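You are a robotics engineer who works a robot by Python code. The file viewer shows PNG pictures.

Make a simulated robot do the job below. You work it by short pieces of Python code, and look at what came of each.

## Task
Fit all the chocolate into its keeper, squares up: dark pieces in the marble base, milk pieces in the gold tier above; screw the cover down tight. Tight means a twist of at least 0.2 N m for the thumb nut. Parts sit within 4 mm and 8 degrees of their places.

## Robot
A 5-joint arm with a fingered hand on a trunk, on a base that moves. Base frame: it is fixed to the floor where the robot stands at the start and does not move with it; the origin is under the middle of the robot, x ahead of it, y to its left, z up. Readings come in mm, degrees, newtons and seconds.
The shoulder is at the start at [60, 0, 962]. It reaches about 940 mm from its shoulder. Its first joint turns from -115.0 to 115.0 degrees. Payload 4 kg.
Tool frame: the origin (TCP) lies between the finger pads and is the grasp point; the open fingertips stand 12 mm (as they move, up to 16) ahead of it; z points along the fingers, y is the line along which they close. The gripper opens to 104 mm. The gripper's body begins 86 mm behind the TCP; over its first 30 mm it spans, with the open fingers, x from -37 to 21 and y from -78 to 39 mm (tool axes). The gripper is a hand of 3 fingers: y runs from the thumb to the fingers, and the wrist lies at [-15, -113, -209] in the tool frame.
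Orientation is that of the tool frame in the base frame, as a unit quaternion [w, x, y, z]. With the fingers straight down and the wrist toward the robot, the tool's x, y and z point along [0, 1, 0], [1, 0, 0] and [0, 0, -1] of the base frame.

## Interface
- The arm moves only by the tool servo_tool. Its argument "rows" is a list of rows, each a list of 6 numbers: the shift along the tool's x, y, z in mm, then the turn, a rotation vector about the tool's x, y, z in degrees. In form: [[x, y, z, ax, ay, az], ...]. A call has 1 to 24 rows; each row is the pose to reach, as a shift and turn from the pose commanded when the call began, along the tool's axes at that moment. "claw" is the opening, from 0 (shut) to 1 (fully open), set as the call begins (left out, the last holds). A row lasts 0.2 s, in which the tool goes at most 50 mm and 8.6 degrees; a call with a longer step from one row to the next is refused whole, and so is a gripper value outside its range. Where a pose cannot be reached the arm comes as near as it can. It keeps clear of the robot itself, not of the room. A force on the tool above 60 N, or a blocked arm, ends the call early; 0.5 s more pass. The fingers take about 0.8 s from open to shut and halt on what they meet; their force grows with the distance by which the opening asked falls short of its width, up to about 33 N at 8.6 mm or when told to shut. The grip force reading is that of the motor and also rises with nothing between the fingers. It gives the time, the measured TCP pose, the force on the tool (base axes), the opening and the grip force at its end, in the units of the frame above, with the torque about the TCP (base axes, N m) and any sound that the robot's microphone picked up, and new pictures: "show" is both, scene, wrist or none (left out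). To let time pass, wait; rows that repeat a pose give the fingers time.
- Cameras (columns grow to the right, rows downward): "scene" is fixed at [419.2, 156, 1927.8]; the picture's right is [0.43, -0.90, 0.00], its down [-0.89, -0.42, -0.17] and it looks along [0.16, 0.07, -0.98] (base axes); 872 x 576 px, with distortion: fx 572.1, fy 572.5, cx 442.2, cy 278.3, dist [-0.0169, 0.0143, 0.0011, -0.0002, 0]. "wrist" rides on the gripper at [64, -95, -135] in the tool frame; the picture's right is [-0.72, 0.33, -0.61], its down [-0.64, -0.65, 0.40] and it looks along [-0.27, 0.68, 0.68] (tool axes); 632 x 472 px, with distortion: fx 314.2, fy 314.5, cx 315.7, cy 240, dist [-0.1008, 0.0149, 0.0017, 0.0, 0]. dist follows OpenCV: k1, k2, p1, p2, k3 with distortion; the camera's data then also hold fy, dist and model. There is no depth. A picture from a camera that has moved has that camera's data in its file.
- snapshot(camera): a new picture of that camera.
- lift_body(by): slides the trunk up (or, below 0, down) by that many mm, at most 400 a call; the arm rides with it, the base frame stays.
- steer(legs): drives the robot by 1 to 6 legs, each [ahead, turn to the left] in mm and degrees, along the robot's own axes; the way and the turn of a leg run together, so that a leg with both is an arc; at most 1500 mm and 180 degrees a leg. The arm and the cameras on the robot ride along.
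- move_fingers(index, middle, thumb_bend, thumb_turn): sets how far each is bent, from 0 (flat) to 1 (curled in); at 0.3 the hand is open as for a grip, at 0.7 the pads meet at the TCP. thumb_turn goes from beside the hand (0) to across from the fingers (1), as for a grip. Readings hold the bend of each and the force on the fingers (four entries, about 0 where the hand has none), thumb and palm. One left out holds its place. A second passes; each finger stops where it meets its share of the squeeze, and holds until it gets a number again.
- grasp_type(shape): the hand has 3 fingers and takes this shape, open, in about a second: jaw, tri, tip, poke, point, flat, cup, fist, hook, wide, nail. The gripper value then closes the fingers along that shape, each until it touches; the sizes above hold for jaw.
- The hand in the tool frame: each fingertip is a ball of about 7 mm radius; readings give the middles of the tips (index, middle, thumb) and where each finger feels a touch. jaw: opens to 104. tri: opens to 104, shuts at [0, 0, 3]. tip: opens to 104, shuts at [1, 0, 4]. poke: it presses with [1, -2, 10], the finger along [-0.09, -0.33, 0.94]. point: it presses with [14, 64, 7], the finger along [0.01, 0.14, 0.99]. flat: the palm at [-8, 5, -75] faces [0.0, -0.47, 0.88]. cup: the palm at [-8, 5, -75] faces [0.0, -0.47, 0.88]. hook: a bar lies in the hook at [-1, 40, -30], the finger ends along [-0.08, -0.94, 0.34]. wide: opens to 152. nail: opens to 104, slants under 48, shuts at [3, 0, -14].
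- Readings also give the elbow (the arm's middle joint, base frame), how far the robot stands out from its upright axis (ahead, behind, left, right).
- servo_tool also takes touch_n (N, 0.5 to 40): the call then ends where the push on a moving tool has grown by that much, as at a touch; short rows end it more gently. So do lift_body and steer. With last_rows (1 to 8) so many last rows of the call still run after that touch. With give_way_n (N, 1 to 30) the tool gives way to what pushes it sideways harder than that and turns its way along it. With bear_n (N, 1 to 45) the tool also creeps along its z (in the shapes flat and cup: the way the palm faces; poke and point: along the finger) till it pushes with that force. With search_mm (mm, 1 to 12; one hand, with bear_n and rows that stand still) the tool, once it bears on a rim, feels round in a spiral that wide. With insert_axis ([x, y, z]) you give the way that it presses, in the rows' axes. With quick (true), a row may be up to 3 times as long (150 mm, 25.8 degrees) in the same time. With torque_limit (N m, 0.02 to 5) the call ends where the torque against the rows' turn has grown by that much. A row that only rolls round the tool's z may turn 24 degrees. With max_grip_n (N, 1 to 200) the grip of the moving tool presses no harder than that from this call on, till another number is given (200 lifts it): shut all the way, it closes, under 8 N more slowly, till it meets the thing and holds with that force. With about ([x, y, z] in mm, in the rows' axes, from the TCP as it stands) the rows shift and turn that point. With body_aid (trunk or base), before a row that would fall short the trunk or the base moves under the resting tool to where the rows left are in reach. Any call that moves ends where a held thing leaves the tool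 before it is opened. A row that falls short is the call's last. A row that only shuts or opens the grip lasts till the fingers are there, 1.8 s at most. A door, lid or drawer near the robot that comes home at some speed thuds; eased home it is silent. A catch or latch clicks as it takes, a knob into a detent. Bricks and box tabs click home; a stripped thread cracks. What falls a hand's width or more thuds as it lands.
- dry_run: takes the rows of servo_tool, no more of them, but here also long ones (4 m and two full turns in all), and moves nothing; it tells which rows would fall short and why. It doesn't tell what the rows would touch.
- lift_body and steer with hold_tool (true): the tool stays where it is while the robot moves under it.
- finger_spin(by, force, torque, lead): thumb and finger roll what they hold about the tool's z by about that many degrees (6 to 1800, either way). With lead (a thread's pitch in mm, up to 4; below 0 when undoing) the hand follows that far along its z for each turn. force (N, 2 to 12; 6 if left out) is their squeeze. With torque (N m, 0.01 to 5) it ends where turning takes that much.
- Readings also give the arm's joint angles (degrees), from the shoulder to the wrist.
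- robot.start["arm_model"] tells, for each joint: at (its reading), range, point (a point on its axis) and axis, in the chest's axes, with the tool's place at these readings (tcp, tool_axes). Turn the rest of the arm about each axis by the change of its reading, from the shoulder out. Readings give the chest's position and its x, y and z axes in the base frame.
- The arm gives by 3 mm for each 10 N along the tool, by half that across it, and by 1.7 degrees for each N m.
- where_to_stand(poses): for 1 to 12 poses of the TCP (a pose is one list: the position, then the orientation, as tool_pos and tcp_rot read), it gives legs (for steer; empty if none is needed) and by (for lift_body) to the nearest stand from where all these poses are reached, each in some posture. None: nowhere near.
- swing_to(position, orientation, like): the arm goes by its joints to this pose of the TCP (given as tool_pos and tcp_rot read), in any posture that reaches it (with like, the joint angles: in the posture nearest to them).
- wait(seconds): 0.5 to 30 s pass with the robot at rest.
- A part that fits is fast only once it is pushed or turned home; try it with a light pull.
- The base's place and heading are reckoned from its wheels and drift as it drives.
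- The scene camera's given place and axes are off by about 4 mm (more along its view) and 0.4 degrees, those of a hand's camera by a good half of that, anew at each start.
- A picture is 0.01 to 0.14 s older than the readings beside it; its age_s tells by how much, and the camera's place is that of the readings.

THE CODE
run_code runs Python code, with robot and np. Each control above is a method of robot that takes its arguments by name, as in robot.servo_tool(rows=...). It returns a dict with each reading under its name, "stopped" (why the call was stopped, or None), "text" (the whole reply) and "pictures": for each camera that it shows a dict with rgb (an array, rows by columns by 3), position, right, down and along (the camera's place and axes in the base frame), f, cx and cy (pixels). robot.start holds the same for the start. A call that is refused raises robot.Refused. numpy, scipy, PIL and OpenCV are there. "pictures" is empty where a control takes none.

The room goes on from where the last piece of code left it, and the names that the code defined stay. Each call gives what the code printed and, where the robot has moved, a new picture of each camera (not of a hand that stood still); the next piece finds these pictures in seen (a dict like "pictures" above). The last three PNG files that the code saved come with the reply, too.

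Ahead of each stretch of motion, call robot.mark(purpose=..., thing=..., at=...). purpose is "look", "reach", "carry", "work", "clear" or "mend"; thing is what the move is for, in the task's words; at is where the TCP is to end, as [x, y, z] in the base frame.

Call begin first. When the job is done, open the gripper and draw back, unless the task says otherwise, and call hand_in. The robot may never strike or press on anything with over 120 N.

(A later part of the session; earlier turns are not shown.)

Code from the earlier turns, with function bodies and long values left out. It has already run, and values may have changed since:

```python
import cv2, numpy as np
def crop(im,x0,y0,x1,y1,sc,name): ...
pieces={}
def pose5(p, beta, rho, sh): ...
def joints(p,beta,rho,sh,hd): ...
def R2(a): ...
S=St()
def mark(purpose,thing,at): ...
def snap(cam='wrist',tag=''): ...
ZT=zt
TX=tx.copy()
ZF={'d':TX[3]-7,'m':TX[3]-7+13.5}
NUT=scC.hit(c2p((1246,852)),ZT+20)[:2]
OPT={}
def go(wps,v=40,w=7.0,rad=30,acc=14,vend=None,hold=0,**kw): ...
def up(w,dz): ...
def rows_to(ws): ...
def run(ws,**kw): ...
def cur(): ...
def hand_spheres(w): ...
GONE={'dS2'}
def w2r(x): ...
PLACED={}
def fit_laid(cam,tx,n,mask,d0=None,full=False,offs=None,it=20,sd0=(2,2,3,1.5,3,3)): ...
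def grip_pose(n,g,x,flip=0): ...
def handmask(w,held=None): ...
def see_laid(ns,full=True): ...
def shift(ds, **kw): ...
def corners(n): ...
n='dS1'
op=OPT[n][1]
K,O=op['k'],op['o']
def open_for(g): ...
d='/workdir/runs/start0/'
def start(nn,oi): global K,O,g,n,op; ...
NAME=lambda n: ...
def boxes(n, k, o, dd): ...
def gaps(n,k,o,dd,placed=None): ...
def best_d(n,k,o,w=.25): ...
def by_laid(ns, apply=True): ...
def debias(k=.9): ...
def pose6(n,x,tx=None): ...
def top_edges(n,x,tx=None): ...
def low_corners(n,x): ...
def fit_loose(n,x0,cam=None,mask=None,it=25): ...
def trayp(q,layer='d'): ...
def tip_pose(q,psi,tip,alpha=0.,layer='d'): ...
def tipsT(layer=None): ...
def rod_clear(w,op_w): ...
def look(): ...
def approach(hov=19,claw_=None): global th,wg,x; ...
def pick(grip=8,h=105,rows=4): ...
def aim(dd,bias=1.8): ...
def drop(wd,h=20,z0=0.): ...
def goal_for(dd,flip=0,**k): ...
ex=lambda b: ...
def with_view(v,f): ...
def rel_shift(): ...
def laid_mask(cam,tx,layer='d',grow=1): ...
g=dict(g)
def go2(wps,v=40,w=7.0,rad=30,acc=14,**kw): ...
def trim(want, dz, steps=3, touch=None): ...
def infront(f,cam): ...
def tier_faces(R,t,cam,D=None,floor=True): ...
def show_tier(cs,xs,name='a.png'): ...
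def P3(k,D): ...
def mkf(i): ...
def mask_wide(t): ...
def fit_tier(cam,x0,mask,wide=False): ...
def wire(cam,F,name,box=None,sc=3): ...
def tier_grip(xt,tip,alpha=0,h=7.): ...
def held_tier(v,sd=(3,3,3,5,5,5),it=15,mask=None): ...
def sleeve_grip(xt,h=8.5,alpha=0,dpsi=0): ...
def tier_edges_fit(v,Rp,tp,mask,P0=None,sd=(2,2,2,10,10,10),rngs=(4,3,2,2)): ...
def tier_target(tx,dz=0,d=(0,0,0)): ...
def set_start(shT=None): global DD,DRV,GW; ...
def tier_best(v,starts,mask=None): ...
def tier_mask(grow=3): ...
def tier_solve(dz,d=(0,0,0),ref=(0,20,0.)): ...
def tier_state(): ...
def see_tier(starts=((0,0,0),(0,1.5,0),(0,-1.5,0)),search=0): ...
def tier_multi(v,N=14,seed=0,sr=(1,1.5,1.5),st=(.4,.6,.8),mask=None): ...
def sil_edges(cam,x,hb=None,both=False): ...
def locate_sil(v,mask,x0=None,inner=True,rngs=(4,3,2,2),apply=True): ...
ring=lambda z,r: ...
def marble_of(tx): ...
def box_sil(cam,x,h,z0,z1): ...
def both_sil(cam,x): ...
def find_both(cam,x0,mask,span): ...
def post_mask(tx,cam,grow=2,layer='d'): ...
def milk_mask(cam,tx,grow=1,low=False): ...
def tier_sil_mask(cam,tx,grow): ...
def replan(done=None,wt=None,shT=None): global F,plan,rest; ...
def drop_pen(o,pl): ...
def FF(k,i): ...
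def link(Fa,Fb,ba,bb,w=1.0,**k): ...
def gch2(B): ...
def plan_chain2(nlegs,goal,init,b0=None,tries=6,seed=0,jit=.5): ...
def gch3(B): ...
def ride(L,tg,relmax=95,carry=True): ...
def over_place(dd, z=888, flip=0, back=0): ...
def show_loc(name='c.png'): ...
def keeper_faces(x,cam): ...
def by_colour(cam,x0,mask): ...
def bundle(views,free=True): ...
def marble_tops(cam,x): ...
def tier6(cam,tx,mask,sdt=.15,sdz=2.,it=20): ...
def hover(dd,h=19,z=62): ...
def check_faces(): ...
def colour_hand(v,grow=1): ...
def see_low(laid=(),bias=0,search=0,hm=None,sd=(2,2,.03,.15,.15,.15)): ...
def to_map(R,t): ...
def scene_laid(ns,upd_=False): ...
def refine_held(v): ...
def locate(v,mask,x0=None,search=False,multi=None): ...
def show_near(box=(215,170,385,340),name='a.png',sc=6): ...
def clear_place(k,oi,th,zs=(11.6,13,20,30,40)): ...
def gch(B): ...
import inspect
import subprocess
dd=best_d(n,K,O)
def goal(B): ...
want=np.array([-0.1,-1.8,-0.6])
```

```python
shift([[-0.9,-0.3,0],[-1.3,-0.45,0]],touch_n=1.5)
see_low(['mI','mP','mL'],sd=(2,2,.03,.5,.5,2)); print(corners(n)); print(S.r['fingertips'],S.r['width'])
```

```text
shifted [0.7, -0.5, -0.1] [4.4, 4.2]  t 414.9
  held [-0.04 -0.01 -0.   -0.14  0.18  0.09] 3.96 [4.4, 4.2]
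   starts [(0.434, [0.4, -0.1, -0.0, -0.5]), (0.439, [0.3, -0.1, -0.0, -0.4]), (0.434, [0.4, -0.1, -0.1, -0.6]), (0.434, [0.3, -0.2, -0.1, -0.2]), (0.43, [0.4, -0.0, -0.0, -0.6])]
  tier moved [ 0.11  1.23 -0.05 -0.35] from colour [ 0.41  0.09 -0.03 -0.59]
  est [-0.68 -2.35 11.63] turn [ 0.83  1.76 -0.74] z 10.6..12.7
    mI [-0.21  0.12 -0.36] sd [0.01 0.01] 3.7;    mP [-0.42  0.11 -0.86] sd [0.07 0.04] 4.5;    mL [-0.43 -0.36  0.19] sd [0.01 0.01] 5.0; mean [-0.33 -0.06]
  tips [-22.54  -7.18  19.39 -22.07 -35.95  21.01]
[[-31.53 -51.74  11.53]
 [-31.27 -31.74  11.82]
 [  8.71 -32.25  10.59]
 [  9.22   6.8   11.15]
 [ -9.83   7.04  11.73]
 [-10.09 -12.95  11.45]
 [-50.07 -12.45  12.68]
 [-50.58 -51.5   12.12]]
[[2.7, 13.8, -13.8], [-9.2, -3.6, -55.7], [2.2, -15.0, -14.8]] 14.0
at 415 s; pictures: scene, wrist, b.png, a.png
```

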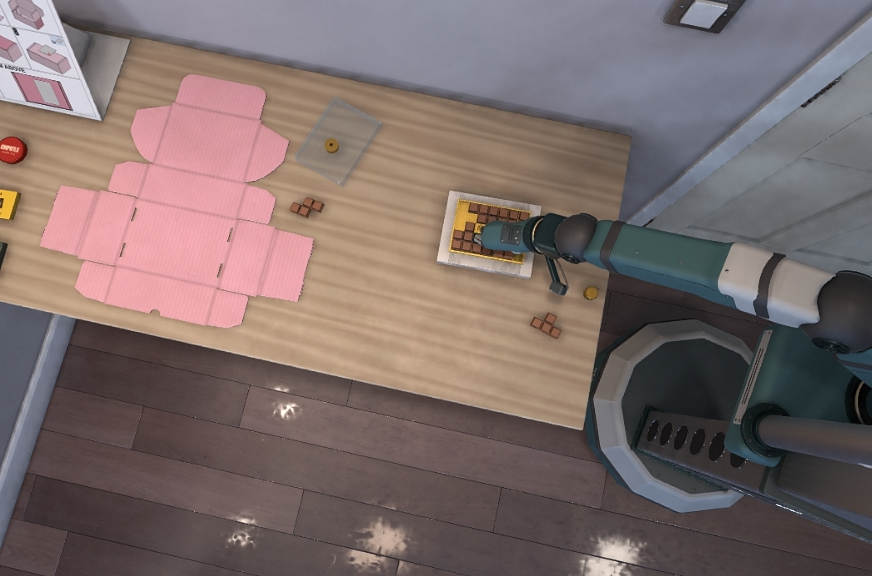

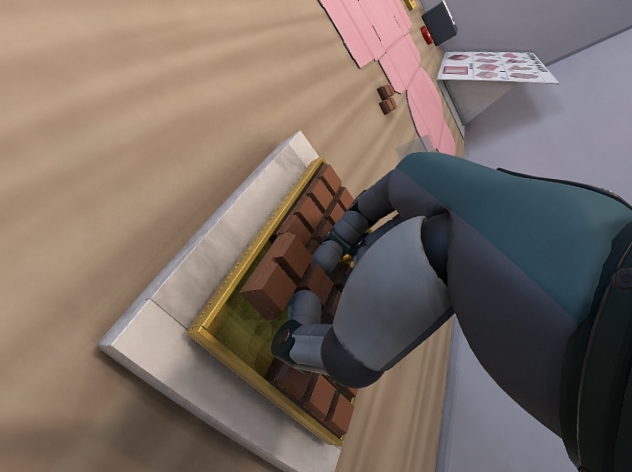

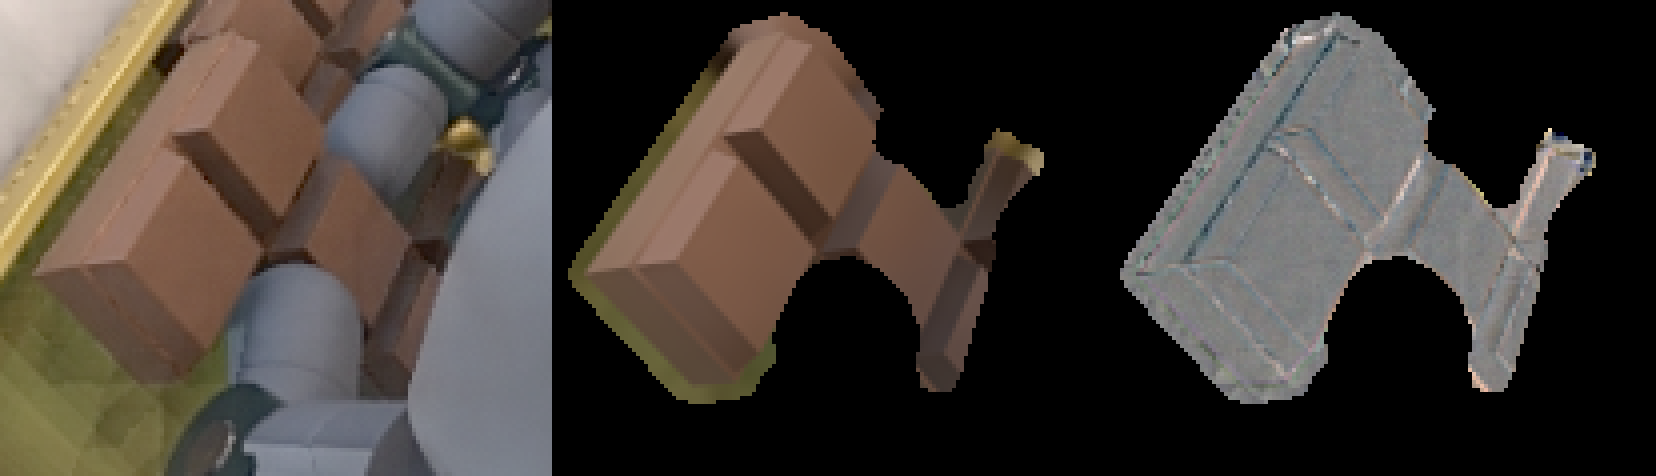

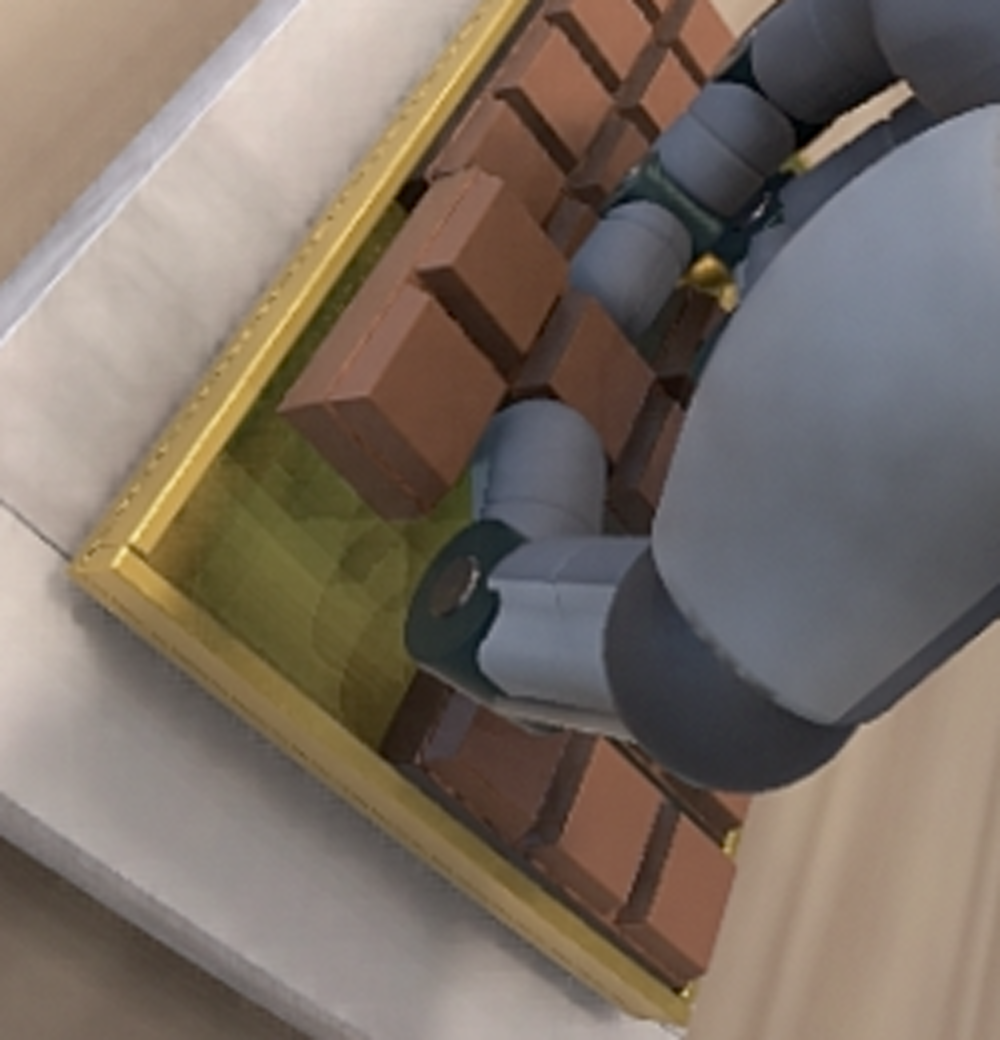

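```python
print(S.p, S.r['tool_pos'] if 'tool_pos' in S.r else list(S.r.keys()))
see_low(['mI','mP','mL'],sd=(2,2,.03,.5,.5,2)); print(corners(n)); print(S.p,S.r['time_s'])
```

```text
[700.5 190.8 841.9] [700.5, 190.8, 841.9]
  held [ 0.01 -0.02 -0.01  0.06 -0.02 -0.03] 3.93 [4.4, 4.2]
   starts [(0.435, [0.5, 0.1, -0.0, -0.8]), (0.43, [0.3, -0.1, -0.1, -0.4]), (0.433, [0.3, -0.1, -0.0, -0.4]), (0.432, [0.3, -0.1, -0.0, -0.4]), (0.433, [0.4, 0.0, -0.1, -0.8])]
  tier moved [-0.05 -0.11 -0.02  0.19] from colour [ 0.35 -0.   -0.06 -0.43]
  est [-0.61 -2.3  11.44] turn [ 0.77  1.73 -0.7 ] z 10.4..12.5
    mI [-0.26  0.13 -0.32] sd [0.01 0.01] 3.7;    mP [-0.63  0.09 -0.65] sd [0.06 0.04] 4.7;    mL [-0.45 -0.54  0.22] sd [0.01 0.01] 5.0; mean [-0.4  -0.13]
  tips [-22.46  -7.1   19.21 -21.98 -35.88  20.82]
[[-31.44 -51.7   11.36]
 [-31.2  -31.7   11.63]
 [  8.78 -32.18  10.42]
 [  9.27   6.87  10.93]
 [ -9.78   7.1   11.51]
 [-10.03 -12.89  11.25]
 [-50.01 -12.41  12.46]
 [-50.49 -51.47  11.94]]
[700.5 190.8 841.9] 414.9
at 415 s; pictures: b.png, a.png
```

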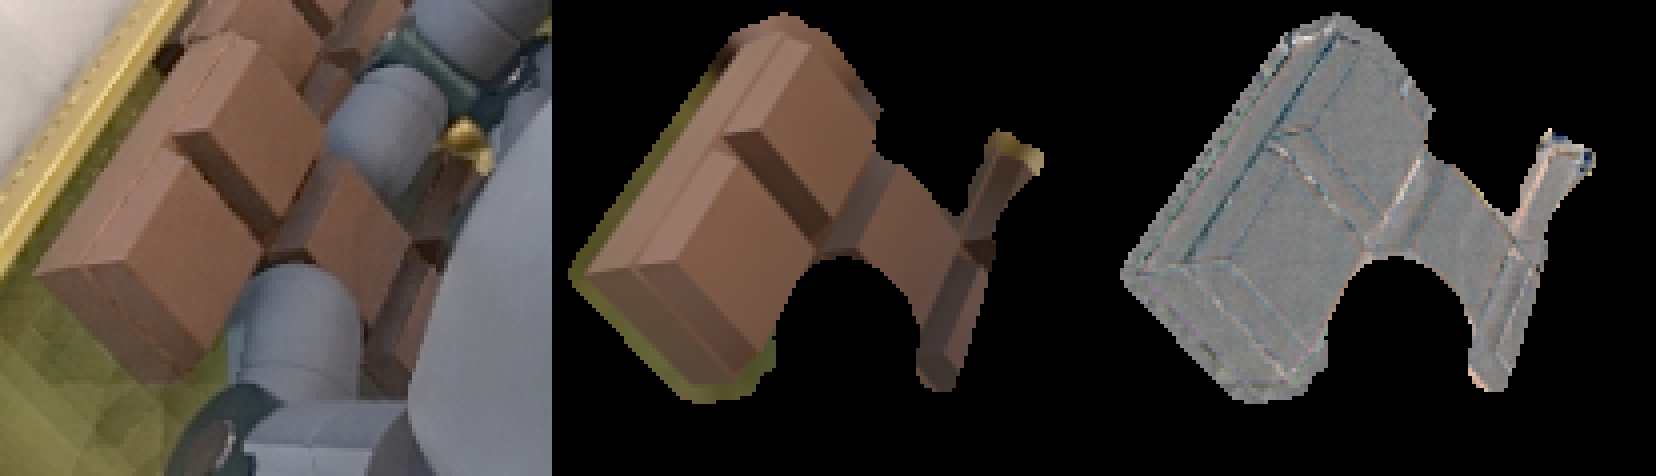

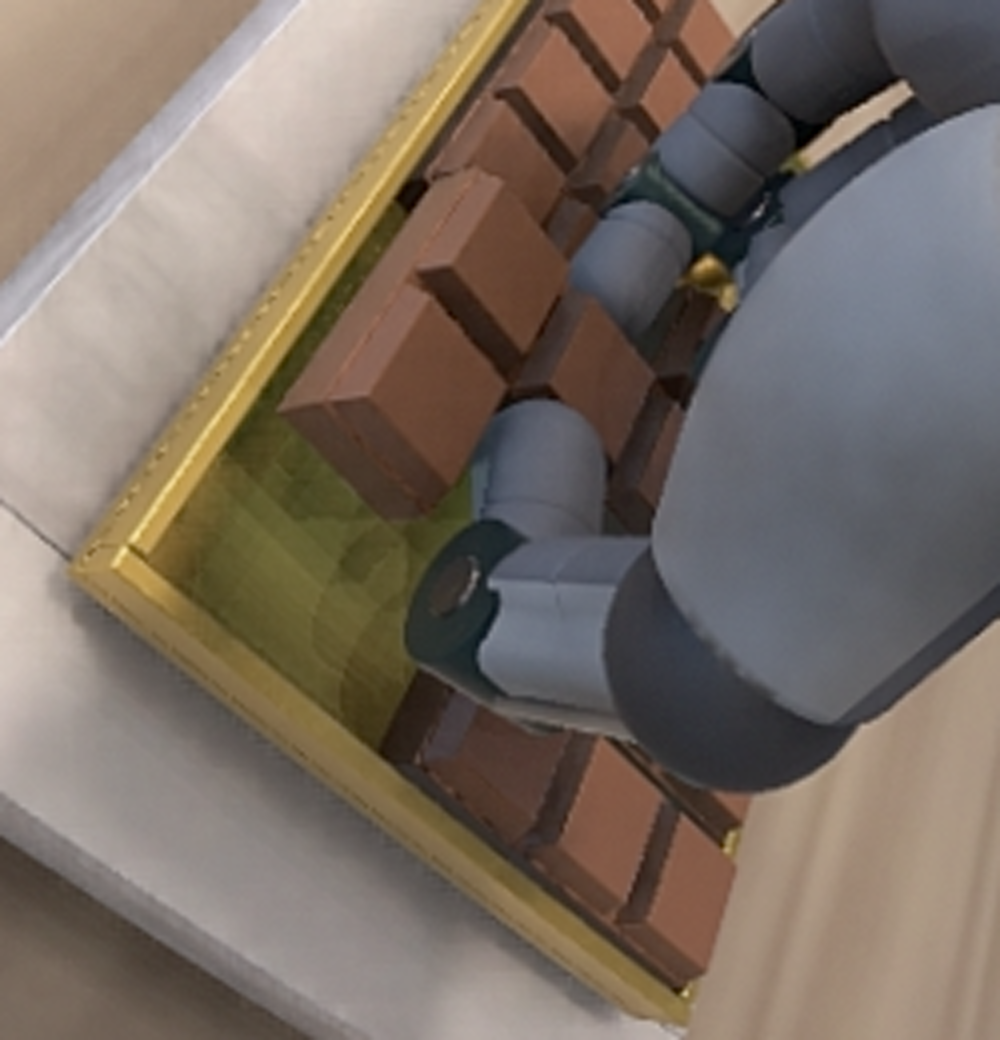

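```python
mark('clear',NAME(n),up(cur(),50)); drop(22,h=50); PLACED[n]=(K,O,dd); GONE.add(n); see_laid(['mZ1'])
```

```text
t 417.4 p [701.2, 190.8, 890.7] az 93.3 b 37.7 rho -20.3 oop -0.05 F [0.3, -0.4, -0.8] w 21.6 ff 0.0 stop None base [686.0, -527.8, 5.3] ch [684.3, -527.7, 1042.0]
  tier moved [ 0.36 -0.26  0.   -1.19] from colour [ 0.04 -0.15 -0.05 -0.38]
  mZ1 flat [-0.35 -1.93 -1.13] 4.70 free [-0.87 -2.48 -1.1   1.01 -0.12  0.22] 4.52 sd [0.01 0.01 0.02]
at 417 s; pictures: scene, wrist, b.png, a.png
```

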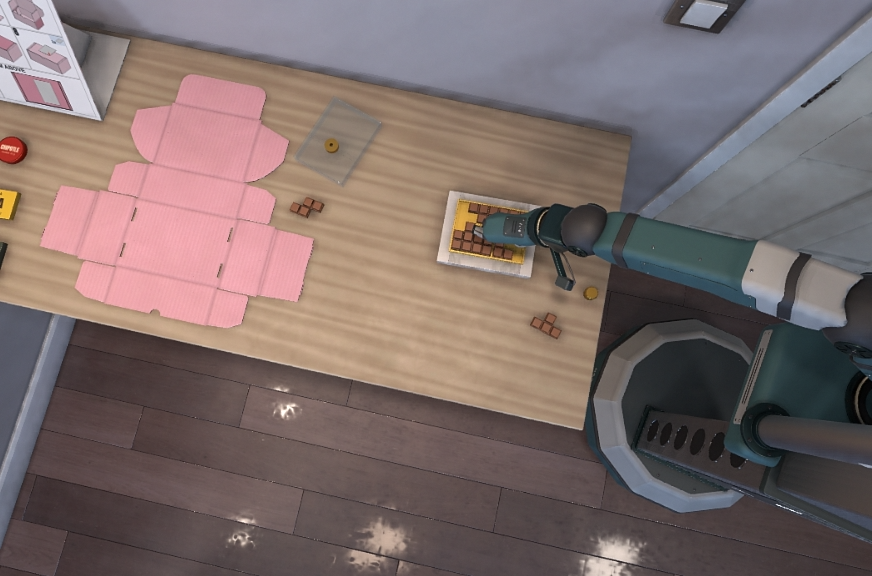

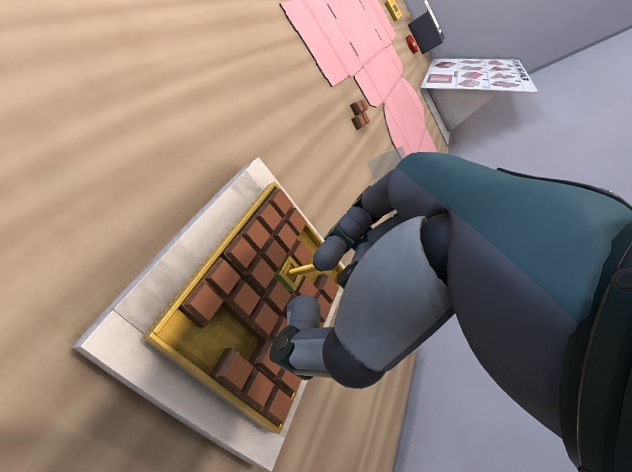

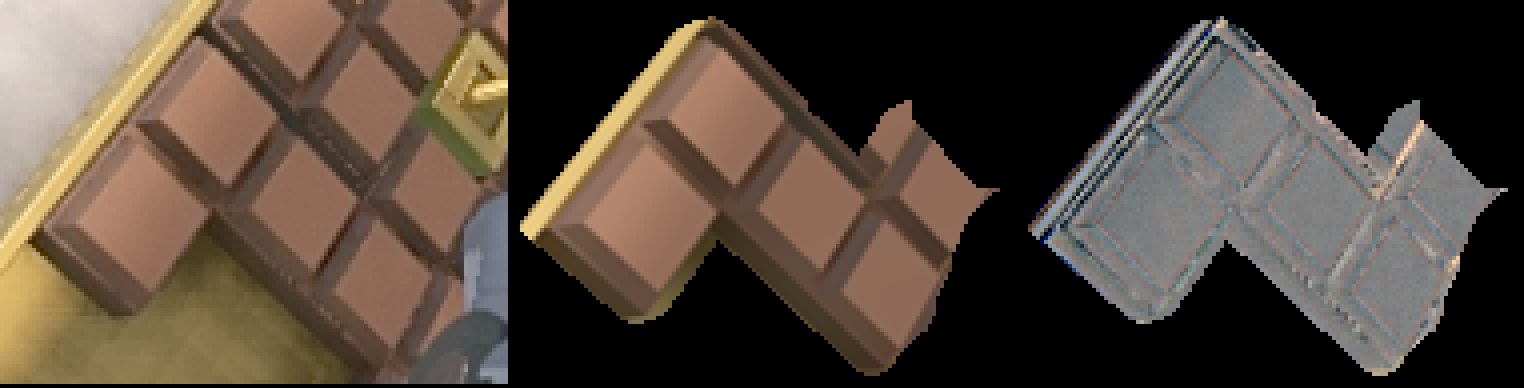

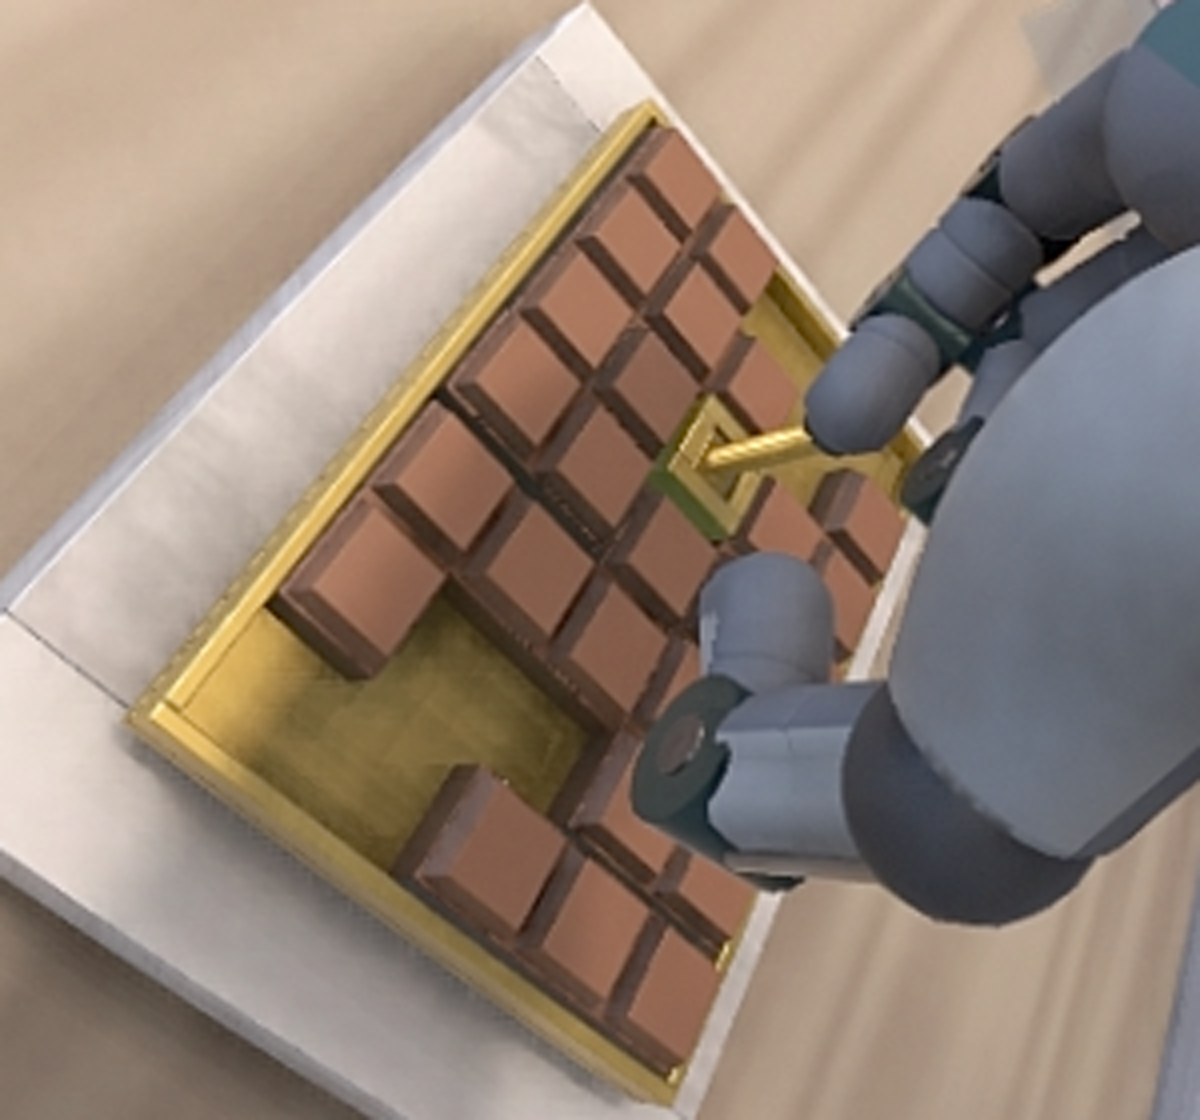

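```python
for k in ['mZ1','mZ2','mL','mI','mP']:
    a=fit_laid(S.c2,S.tx,k,S.m); print(k,a[0][:3],a[1][:3],'%.2f'%a[2],'was',PLACED[k][2])
oS=OPT['mS1'][6]; 
dS=best_d('mS1',oS['k'],oS['o'])
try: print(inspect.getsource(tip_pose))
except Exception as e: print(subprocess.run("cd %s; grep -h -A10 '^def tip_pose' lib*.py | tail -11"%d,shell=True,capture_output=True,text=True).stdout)
print(tipsT(),S.r['fingertips'])
```

```text
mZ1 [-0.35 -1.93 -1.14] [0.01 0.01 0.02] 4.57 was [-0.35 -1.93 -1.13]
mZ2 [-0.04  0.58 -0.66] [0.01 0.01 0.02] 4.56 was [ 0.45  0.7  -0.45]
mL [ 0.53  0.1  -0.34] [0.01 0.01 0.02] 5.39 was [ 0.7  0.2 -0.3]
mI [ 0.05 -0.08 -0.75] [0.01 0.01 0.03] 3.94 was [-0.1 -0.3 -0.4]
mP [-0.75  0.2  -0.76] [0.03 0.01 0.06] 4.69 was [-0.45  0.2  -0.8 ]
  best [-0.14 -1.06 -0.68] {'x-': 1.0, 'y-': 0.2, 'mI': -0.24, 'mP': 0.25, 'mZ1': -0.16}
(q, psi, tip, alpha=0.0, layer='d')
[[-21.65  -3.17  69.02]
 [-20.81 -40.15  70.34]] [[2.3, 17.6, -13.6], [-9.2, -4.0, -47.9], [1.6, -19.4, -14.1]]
at 417 s; pictures: none, as the robot has not moved
```

```python
PLACED['mZ1']=(K,O,np.array([-.2,-1.95,-1.1])); PLACED['mI']=(*PLACED['mI'][:2],np.array([0,-.2,-.6]))
thumb=np.array(S.r['fingertips'][2]); idx=np.array(S.r['fingertips'][0])
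def intray(w,P):
    R=pose5(w[:3],w[3],w[4],S.sh)[0]; W=np.atleast_2d(P)@R.T+w[:3]; return np.c_[(W[:,:2]-S.tx[:2])@R2(S.tx[2]),W[:,2]-S.tx[3]-ZF['m']+TX[3]]
H=hand_spheres(22); print(H.round(0))
for al in (-18,-14,14):
    w,th=tip_pose((-19,-42,10.5),90,thumb,alpha=al,layer='m'); print(al,w,th,intray(w,[idx,thumb]).round(1).tolist(),rod_clear(w,22))
print(cur())
```

```text
[[   2.   17.  -14.    8.]
 [   2.   23.  -16.    8.]
 [   2.   29.  -18.    9.]
 [   2.   35.  -20.    9.]
 [   2.   35.  -20.   10.]
 [   3.   40.  -27.   10.]
 [   3.   45.  -35.   10.]
 [   4.   50.  -42.   10.]
 [   4.   50.  -42.   10.]
 [   5.   50.  -54.   10.]
 [   7.   50.  -66.   11.]
 [   8.   50.  -78.   11.]
 [   2.  -17.  -14.    8.]
 [   1.  -24.  -16.    8.]
 [   0.  -32.  -18.    9.]
 [   0.  -39.  -20.   10.]
 [   3.  -39.  -20.   10.]
 [  -3.  -39.  -20.   10.]
 [   0.  -39.  -20.   10.]
 [   0.  -38.  -30.   11.]
 [   0.  -37.  -40.   11.]
 [   0.  -35.  -50.   12.]
 [   0.  -33.  -56.   16.]
 [   0.  -29.  -66.   17.]
 [   0.  -24.  -75.   17.]
 [   0.  -20.  -85.   18.]
 [  -9.   -4.  -49.    7.]
 [  -9.    2.  -46.    8.]
 [ -10.    7.  -44.    8.]
 [ -10.   13.  -41.    9.]
 [ -10.   13.  -41.    9.]
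 [ -10.   21.  -42.    9.]
 [ -11.   28.  -44.    9.]
 [ -11.   36.  -45.   10.]
 [ -11.   36.  -45.   10.]
 [ -11.   40.  -55.   10.]
 [ -11.   44.  -65.   10.]
 [ -11.   48.  -75.   10.]
 [  -8.   30.  -90.   28.]
 [  -8.    0. -103.   30.]
 [  -8.  -30. -117.   33.]
 [  -8.  -60. -130.   35.]
 [  57.  -94. -140.   25.]
 [  57. -110. -155.   25.]
 [ -15.  -71. -153.   45.]
 [ -15.  -92. -181.   50.]
 [ -15. -113. -209.   55.]]
-18 [703.56 193.13 838.25  57.23 -19.06] -16.783406325599266 [[-19.5, -6.6, 21.3], [-19.0, -42.0, 10.5]] (np.float64(10.958210568752797), np.float64(19.531097153655494))
-14 [703.53 192.62 836.62  53.16 -19.43] -15.927493105902442 [[-19.5, -5.9, 18.8], [-19.0, -42.0, 10.5]] (np.float64(10.289541480067356), np.float64(16.714504176170955))
14 [703.89 185.87 826.63  24.09 -19.43] -8.048461262140652 [[-19.6, -6.2, 1.0], [-19.0, -42.0, 10.5]] (np.float64(-1.4508700154012821), np.float64(6.449493775376))
[701.2  190.8  890.7   37.7  -20.29]
at 417 s; pictures: none, as the robot has not moved
```

```python
def obst_m(skip=()):
    B=[]
    for k in PLACED:
        if k[0]=='m' and k not in skip:
            for b in boxes(k,*PLACED[k]):
                lo,hi=b.min(0),b.max(0); B.append((k,(lo+hi)/2,(hi-lo)/2,5.5)); B.append((k,(lo+hi)/2,(hi-lo)/2-1.5,11.7))
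    B+=[('wall',np.array([0,-72.2]),np.array([53.5,1.3]),6),('wall',np.array([0,72.2]),np.array([53.5,1.3]),6),('wall',np.array([52.2,0]),np.array([1.3,73.5]),6),('wall',np.array([-52.2,0]),np.array([1.3,73.5]),6),('sleeve',np.array([0,20]),np.array([9.45,9.45]),11.1),('rod',np.array([0,20]),np.array([2.8,2.8]),39),('floor',np.zeros(2),np.array([52,72]),0)]
    return B
def clear_m(w,H,skip=()):
    P=intray(w,H[:,:3]); out={}
    for k,c,h,t in obst_m(skip):
        q=np.c_[np.abs(P[:,:2]-c)-h,P[:,2]-t]; s=np.linalg.norm(np.maximum(q,0),axis=1)+np.minimum(q.max(1),0)-H[:,3]; i=s.argmin()
        if s[i]<out.get(k,(6,))[0]: out[k]=(round(float(s[i]),1),int(i))
    return out
print(len(boxes('mZ1',*PLACED['mZ1'])))
for opn in (44,50,56,64):
    H=hand_spheres(opn); print(opn,H[[0,3,12,15]].round(0).tolist())
    for al in (-6,-10):
        w,th=tip_pose((-19.5,-42,11),90,H[12,:3],alpha=al,layer='m'); print('  ',al,w,intray(w,H[[0,12,15],:3]).round(1).tolist(),clear_m(w,H))
```

```text
4
44 [[2.0, 28.0, -14.0, 8.0], [2.0, 46.0, -20.0, 9.0], [2.0, -28.0, -14.0, 8.0], [0.0, -50.0, -20.0, 10.0]]
   -6 [700.19 199.15 834.62  44.89 -19.62] [[-19.5, 13.7, 16.9], [-19.5, -42.0, 11.0], [-19.4, -64.5, 14.6]] {'mI': (-0.9, 17), 'mZ2': (-2.4, 0), 'mL': (5.2, 0), 'mZ1': (3.8, 12), 'wall': (0.2, 16), 'sleeve': (4.0, 0), 'floor': (3.4, 12)}
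   -10 [700.2  199.84 836.77  49.01 -19.44] [[-19.5, 13.1, 20.7], [-19.5, -42.0, 11.0], [-19.5, -64.7, 13.0]] {'mI': (-1.3, 17), 'mZ2': (1.4, 0), 'mZ1': (3.8, 12), 'wall': (-1.1, 16), 'floor': (2.2, 16)}
50 [[2.0, 31.0, -14.0, 8.0], [2.0, 49.0, -20.0, 9.0], [2.0, -31.0, -14.0, 8.0], [0.0, -53.0, -20.0, 10.0]]
   -6 [699.2  201.97 834.93  44.87 -19.54] [[-19.5, 19.7, 17.5], [-19.5, -42.0, 11.0], [-19.4, -64.5, 14.6]] {'mI': (-0.9, 17), 'mZ2': (-1.8, 0), 'mL': (5.5, 0), 'mZ1': (3.8, 12), 'wall': (0.2, 16), 'sleeve': (4.3, 0), 'floor': (3.4, 12)}
   -10 [699.22 202.63 837.29  48.99 -19.36] [[-19.5, 19.1, 21.8], [-19.5, -42.0, 11.0], [-19.5, -64.7, 13.0]] {'mI': (-1.3, 17), 'mZ2': (2.5, 0), 'mZ1': (3.8, 12), 'wall': (-1.1, 16), 'floor': (2.2, 16)}
56 [[2.0, 34.0, -14.0, 8.0], [2.0, 52.0, -20.0, 9.0], [2.0, -34.0, -14.0, 8.0], [0.0, -56.0, -20.0, 10.0]]
   -6 [698.22 204.78 835.24  44.86 -19.47] [[-19.5, 25.6, 18.1], [-19.5, -42.0, 11.0], [-19.4, -64.5, 14.6]] {'mI': (-0.9, 17), 'mZ2': (-1.2, 0), 'mL': (5.8, 0), 'mZ1': (3.8, 12), 'wall': (0.2, 16), 'sleeve': (4.7, 0), 'rod': (6.0, 32), 'floor': (3.4, 12)}
   -10 [698.25 205.42 837.81  48.97 -19.29] [[-19.5, 25.0, 22.8], [-19.5, -42.0, 11.0], [-19.5, -64.7, 13.0]] {'mI': (-1.3, 17), 'mZ2': (3.5, 0), 'mZ1': (3.8, 12), 'wall': (-1.1, 16), 'floor': (2.2, 16)}
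64 [[2.0, 38.0, -14.0, 8.0], [2.0, 56.0, -20.0, 9.0], [2.0, -38.0, -14.0, 8.0], [0.0, -60.0, -20.0, 10.0]]
   -6 [696.92 208.54 835.65  44.84 -19.37] [[-19.5, 33.6, 18.9], [-19.5, -42.0, 11.0], [-19.4, -64.5, 14.6]] {'mI': (-0.9, 17), 'mZ2': (-0.4, 0), 'mL': (5.1, 4), 'mZ1': (3.8, 12), 'wall': (0.2, 16), 'sleeve': (5.8, 0), 'rod': (5.6, 31), 'floor': (3.4, 12)}
   -10 [696.96 209.14 838.49  48.95 -19.19] [[-19.5, 32.8, 24.2], [-19.5, -42.0, 11.0], [-19.5, -64.7, 13.0]] {'mI': (-1.3, 17), 'mZ2': (4.9, 0), 'mZ1': (3.8, 12), 'wall': (-1.1, 16), 'floor': (2.2, 16)}
at 417 s; pictures: none, as the robot has not moved
```

```python
H=hand_spheres(22); H[:12,:3]+=idx-H[0,:3]; H[12:19,:3]+=thumb-H[12,:3]
for al in (-10,-12):
  for y in (-40.5,-34):
    w,th=tip_pose((-21,y,14.3),90,thumb,alpha=al,layer='m'); print(al,y,w,intray(w,H[[0,12,15],:3]).round(1).tolist(),clear_m(w,H))
wa,_=tip_pose((-21,-40.5,14.3),90,thumb,alpha=-12,layer='m'); wb,_=tip_pose((-21,-34.2,14.3),90,thumb,alpha=-12,layer='m')
print(robot.dry_run(rows=rows_to([up(wa,20),wa,wb]))['text'][:200]); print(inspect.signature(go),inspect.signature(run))
```

```text
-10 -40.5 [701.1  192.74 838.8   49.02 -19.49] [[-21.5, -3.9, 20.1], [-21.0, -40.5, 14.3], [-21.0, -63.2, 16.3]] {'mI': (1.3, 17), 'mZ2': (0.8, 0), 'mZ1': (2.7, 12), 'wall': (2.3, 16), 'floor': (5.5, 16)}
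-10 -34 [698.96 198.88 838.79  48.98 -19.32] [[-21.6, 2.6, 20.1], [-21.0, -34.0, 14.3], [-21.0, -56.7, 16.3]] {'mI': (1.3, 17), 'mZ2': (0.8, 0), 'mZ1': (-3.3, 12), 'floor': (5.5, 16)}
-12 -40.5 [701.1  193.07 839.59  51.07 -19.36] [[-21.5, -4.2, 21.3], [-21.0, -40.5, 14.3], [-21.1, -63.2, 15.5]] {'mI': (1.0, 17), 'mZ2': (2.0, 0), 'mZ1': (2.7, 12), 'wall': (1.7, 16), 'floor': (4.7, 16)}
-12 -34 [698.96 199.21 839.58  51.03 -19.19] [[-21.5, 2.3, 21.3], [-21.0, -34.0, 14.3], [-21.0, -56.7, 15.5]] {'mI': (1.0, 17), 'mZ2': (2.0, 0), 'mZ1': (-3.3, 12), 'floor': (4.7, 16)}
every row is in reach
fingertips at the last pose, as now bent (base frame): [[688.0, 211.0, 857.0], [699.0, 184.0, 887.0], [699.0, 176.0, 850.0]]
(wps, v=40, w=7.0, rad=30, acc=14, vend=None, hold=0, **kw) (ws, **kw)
at 417 s; pictures: scene, wrist
```

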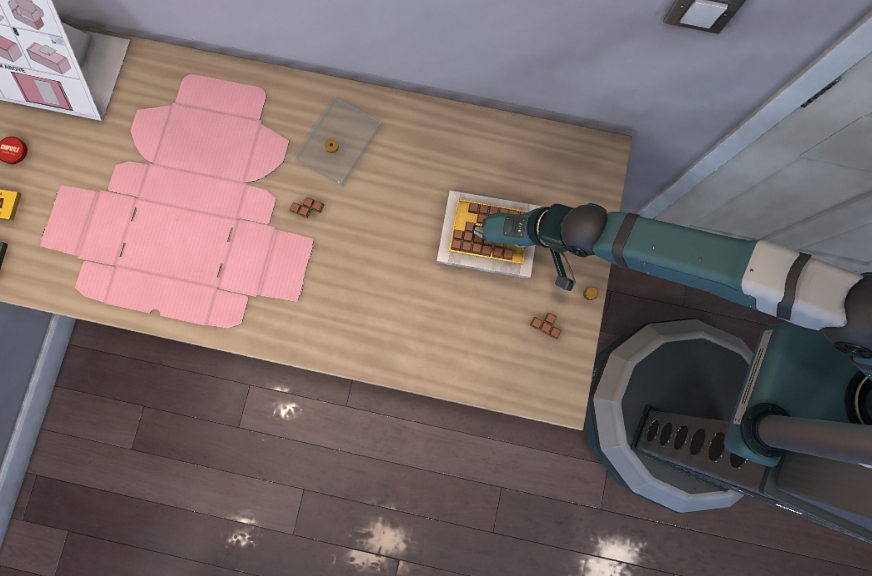

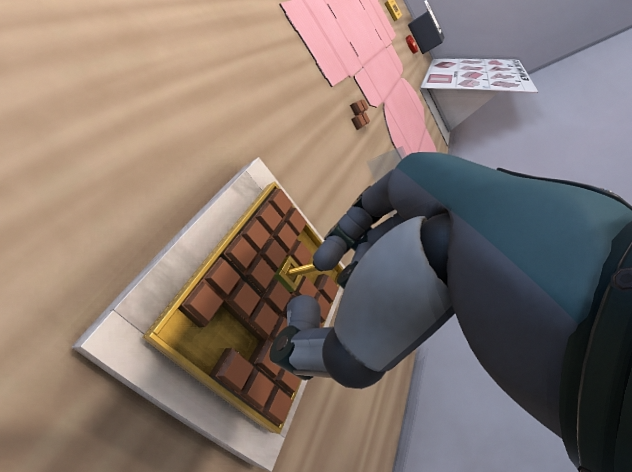

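```python
mark('mend',NAME(n),wb)
go([up(wa,28),up(wa,8)],v=22,acc=8,rad=12)
v=snap(); S.v=v; S.m=handmask(S.r['fingertips']); tx,S.c2=locate(v,S.m); print(tipsT()); show_loc()
print(fit_laid(S.c2,S.tx,'mZ1',S.m)[0][:3])
```

```text
t 419.1 p [700.5, 193.0, 848.0] az 93.3 b 50.8 rho -19.7 oop -0.00 F [-0.3, 0.1, -0.1] w 21.6 ff 0.1 stop None base [686.0, -527.8, 5.3] ch [684.3, -527.8, 1042.0]
   starts [(0.338, [0.6, 0.3, -0.0, -0.6]), (0.34, [0.4, -0.1, -0.1, 0.1]), (0.456, [-2.4, -0.7, -0.1, 1.0]), (0.336, [0.6, 0.3, -0.0, -0.5]), (0.335, [0.6, 0.3, -0.0, -0.4])]
  tier moved [ 0.28 -0.83  0.21  0.78] from colour [ 0.44  0.42 -0.03 -0.42]
[[-22.25  -3.03  28.88]
 [-21.66 -39.4   22.02]]
[-0.82 -2.2  -1.05]
at 419 s; pictures: scene, wrist, c.png
```

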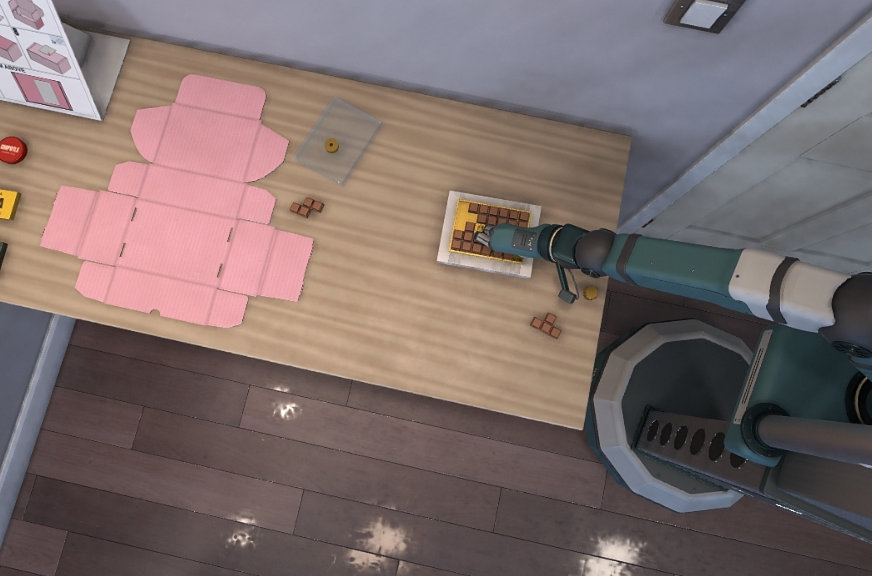

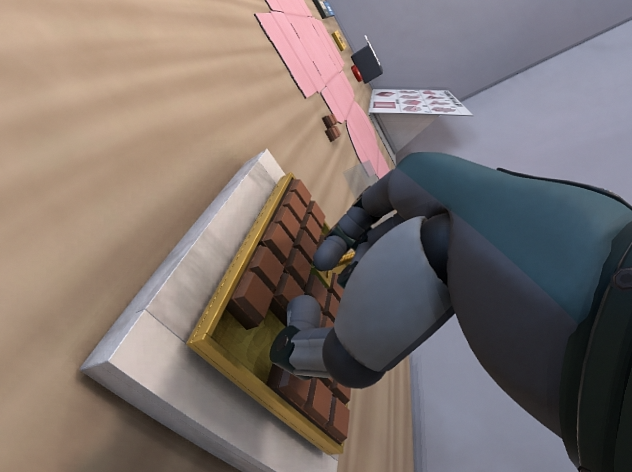

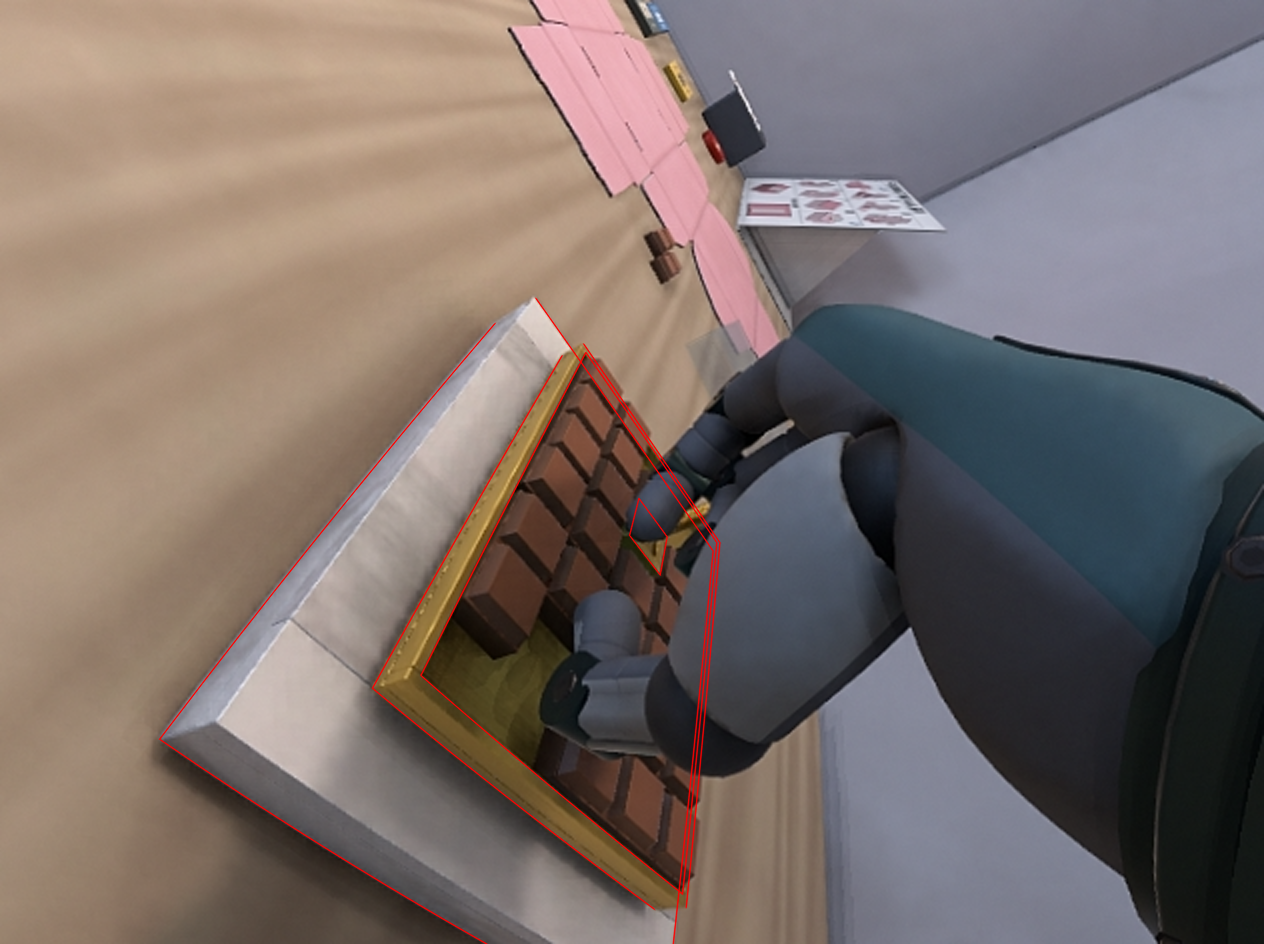

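```python
shift([[0,-0.5,-3.5],[0.2,-0.6,-6.3],[0.3,0,-7.2],[0.3,1.4,-7.3],[0.3,2.8,-7.3],[0.3,3.9,-7.3],[0.3,4.6,-7.3]],touch_n=1.5)
v=snap(); S.v=v; S.m=handmask(S.r['fingertips']); tx,S.c2=locate(v,S.m); print(tipsT(),S.r.get('touch'))
for k in ['mZ1','mZ2','mI']: print(k,fit_laid(S.c2,S.tx,k,S.m,d0=PLACED[k][2]+(np.array([0,1.5,0]) if k=='mZ1' else 0))[0][:3])
crop((255*(v.im/255.)**.75).astype(np.uint8),170,170,420,450,4,'a.png')
```

```text
shifted [-0.2, 0.1, -0.1] [0.0, 0.2]  t 420.8
   starts [(0.36, [0.6, 0.1, -0.1, -0.3]), (0.364, [0.8, 0.1, -0.1, -0.3]), (0.488, [-2.4, -0.8, -0.1, 1.2]), (0.361, [0.6, 0.1, -0.0, -0.3]), (0.358, [0.6, 0.1, -0.0, -0.3])]
  tier moved [-0.67  0.42 -0.01  0.45] from colour [ 0.55  0.31 -0.04 -0.29]
[[-21.99   0.77  21.65]
 [-21.4  -35.59  14.78]] None
mZ1 [-0.57 -0.02 -1.6 ]
mZ2 [-0.63  0.16 -0.41]
mI [-0.64 -0.27 -0.56]
at 421 s; pictures: scene, wrist, a.png
```

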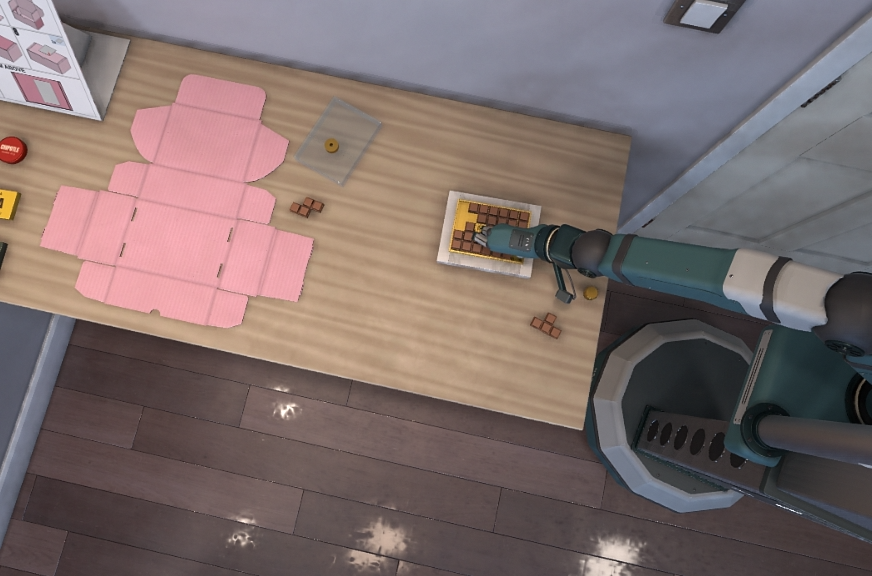

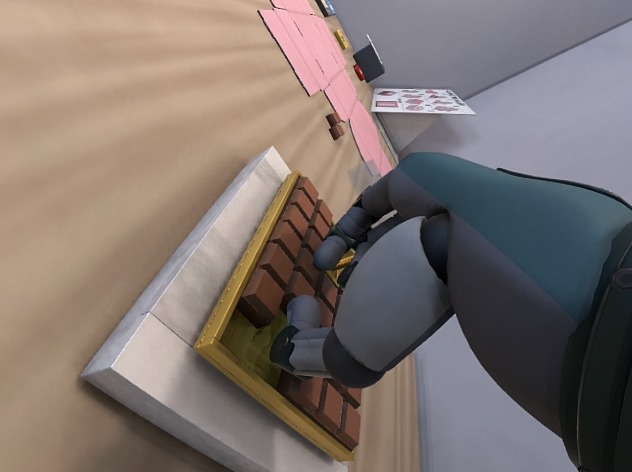

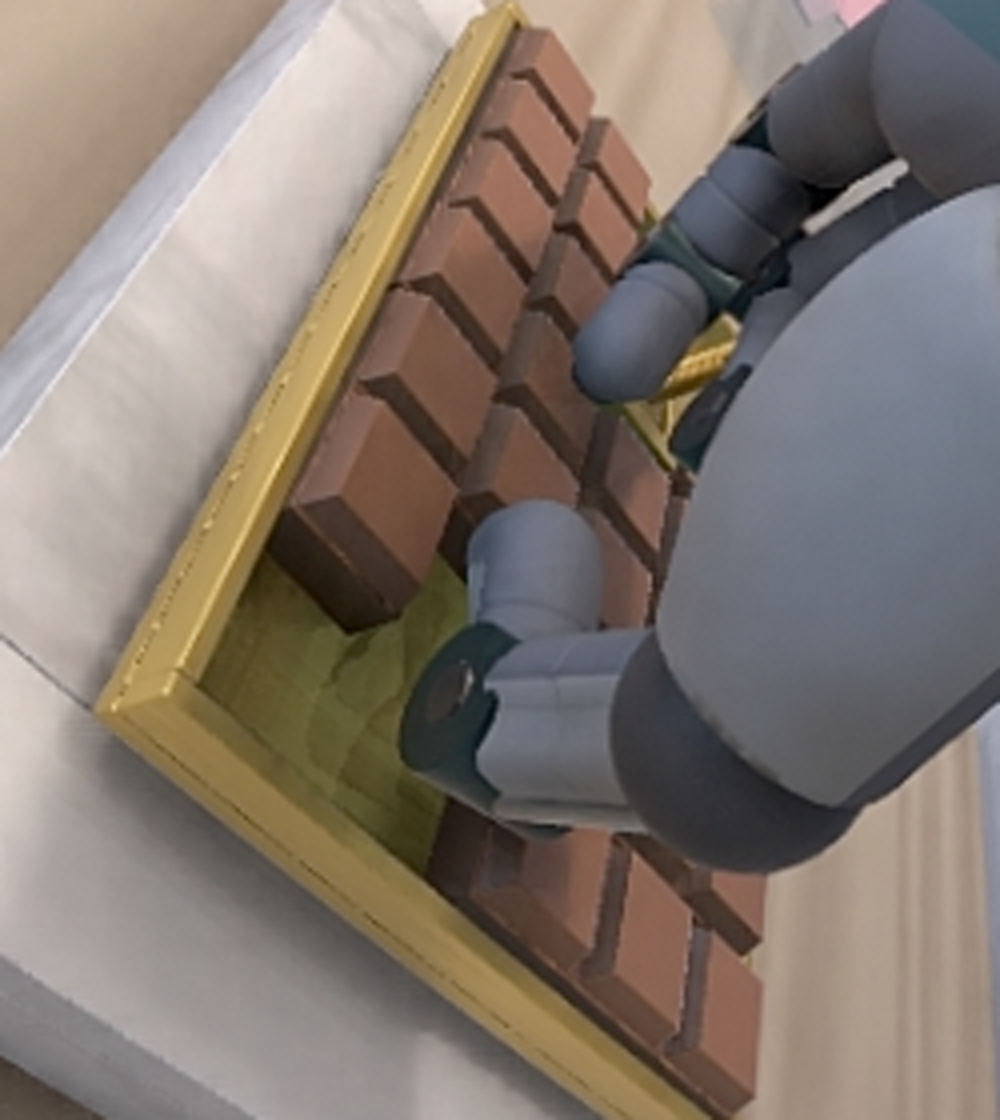

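```python
PLACED['mZ1']=(K,O,np.array([0,.2,-1.4]))
start('mT',1)
x=w2r(np.r_[pieces[n]['x'],ZT]); wg,th=grip_pose(n,g,x,op['f1']); print(x,wg,th,cur(),open_for(g)*103.5)
print(robot.dry_run(rows=rows_to([up(cur(),40),up(wg,80),up(wg,19),wg]))['text'][:600]); print(joints(wg) if True else '')
print(w2r(np.r_[NUT[:2],0,ZT]))
```

```text
mT {'c': array([ 19., -20.]), 'dir': 90, 'w': 19.0, 'off': np.float64(14.0), 'kind': 'face'} 3 [2 3]
[599.83  49.47   1.34 800.32] [619.01  30.34 793.65  38.07  11.54] 7.085509430603029 [698.8  197.1  841.2   50.82 -19.52] 31.0
every row is in reach
fingertips at the last pose, as now bent (base frame): [[618.0, 48.0, 808.0], [634.0, 26.0, 840.0], [619.0, 11.0, 808.0]]
Traceback (most recent call last):
  File "code290", line 4, in <module>
    print(robot.dry_run(rows=rows_to([up(cur(),40),up(wg,80),up(wg,19),wg]))['text'][:600]); print(joints(wg) if True else '')
                                                                                                   ~~~~~~^^^^
TypeError: joints() missing 4 required positional arguments: 'beta', 'rho', 'sh', and 'hd'
at 421 s; pictures: scene, wrist
```

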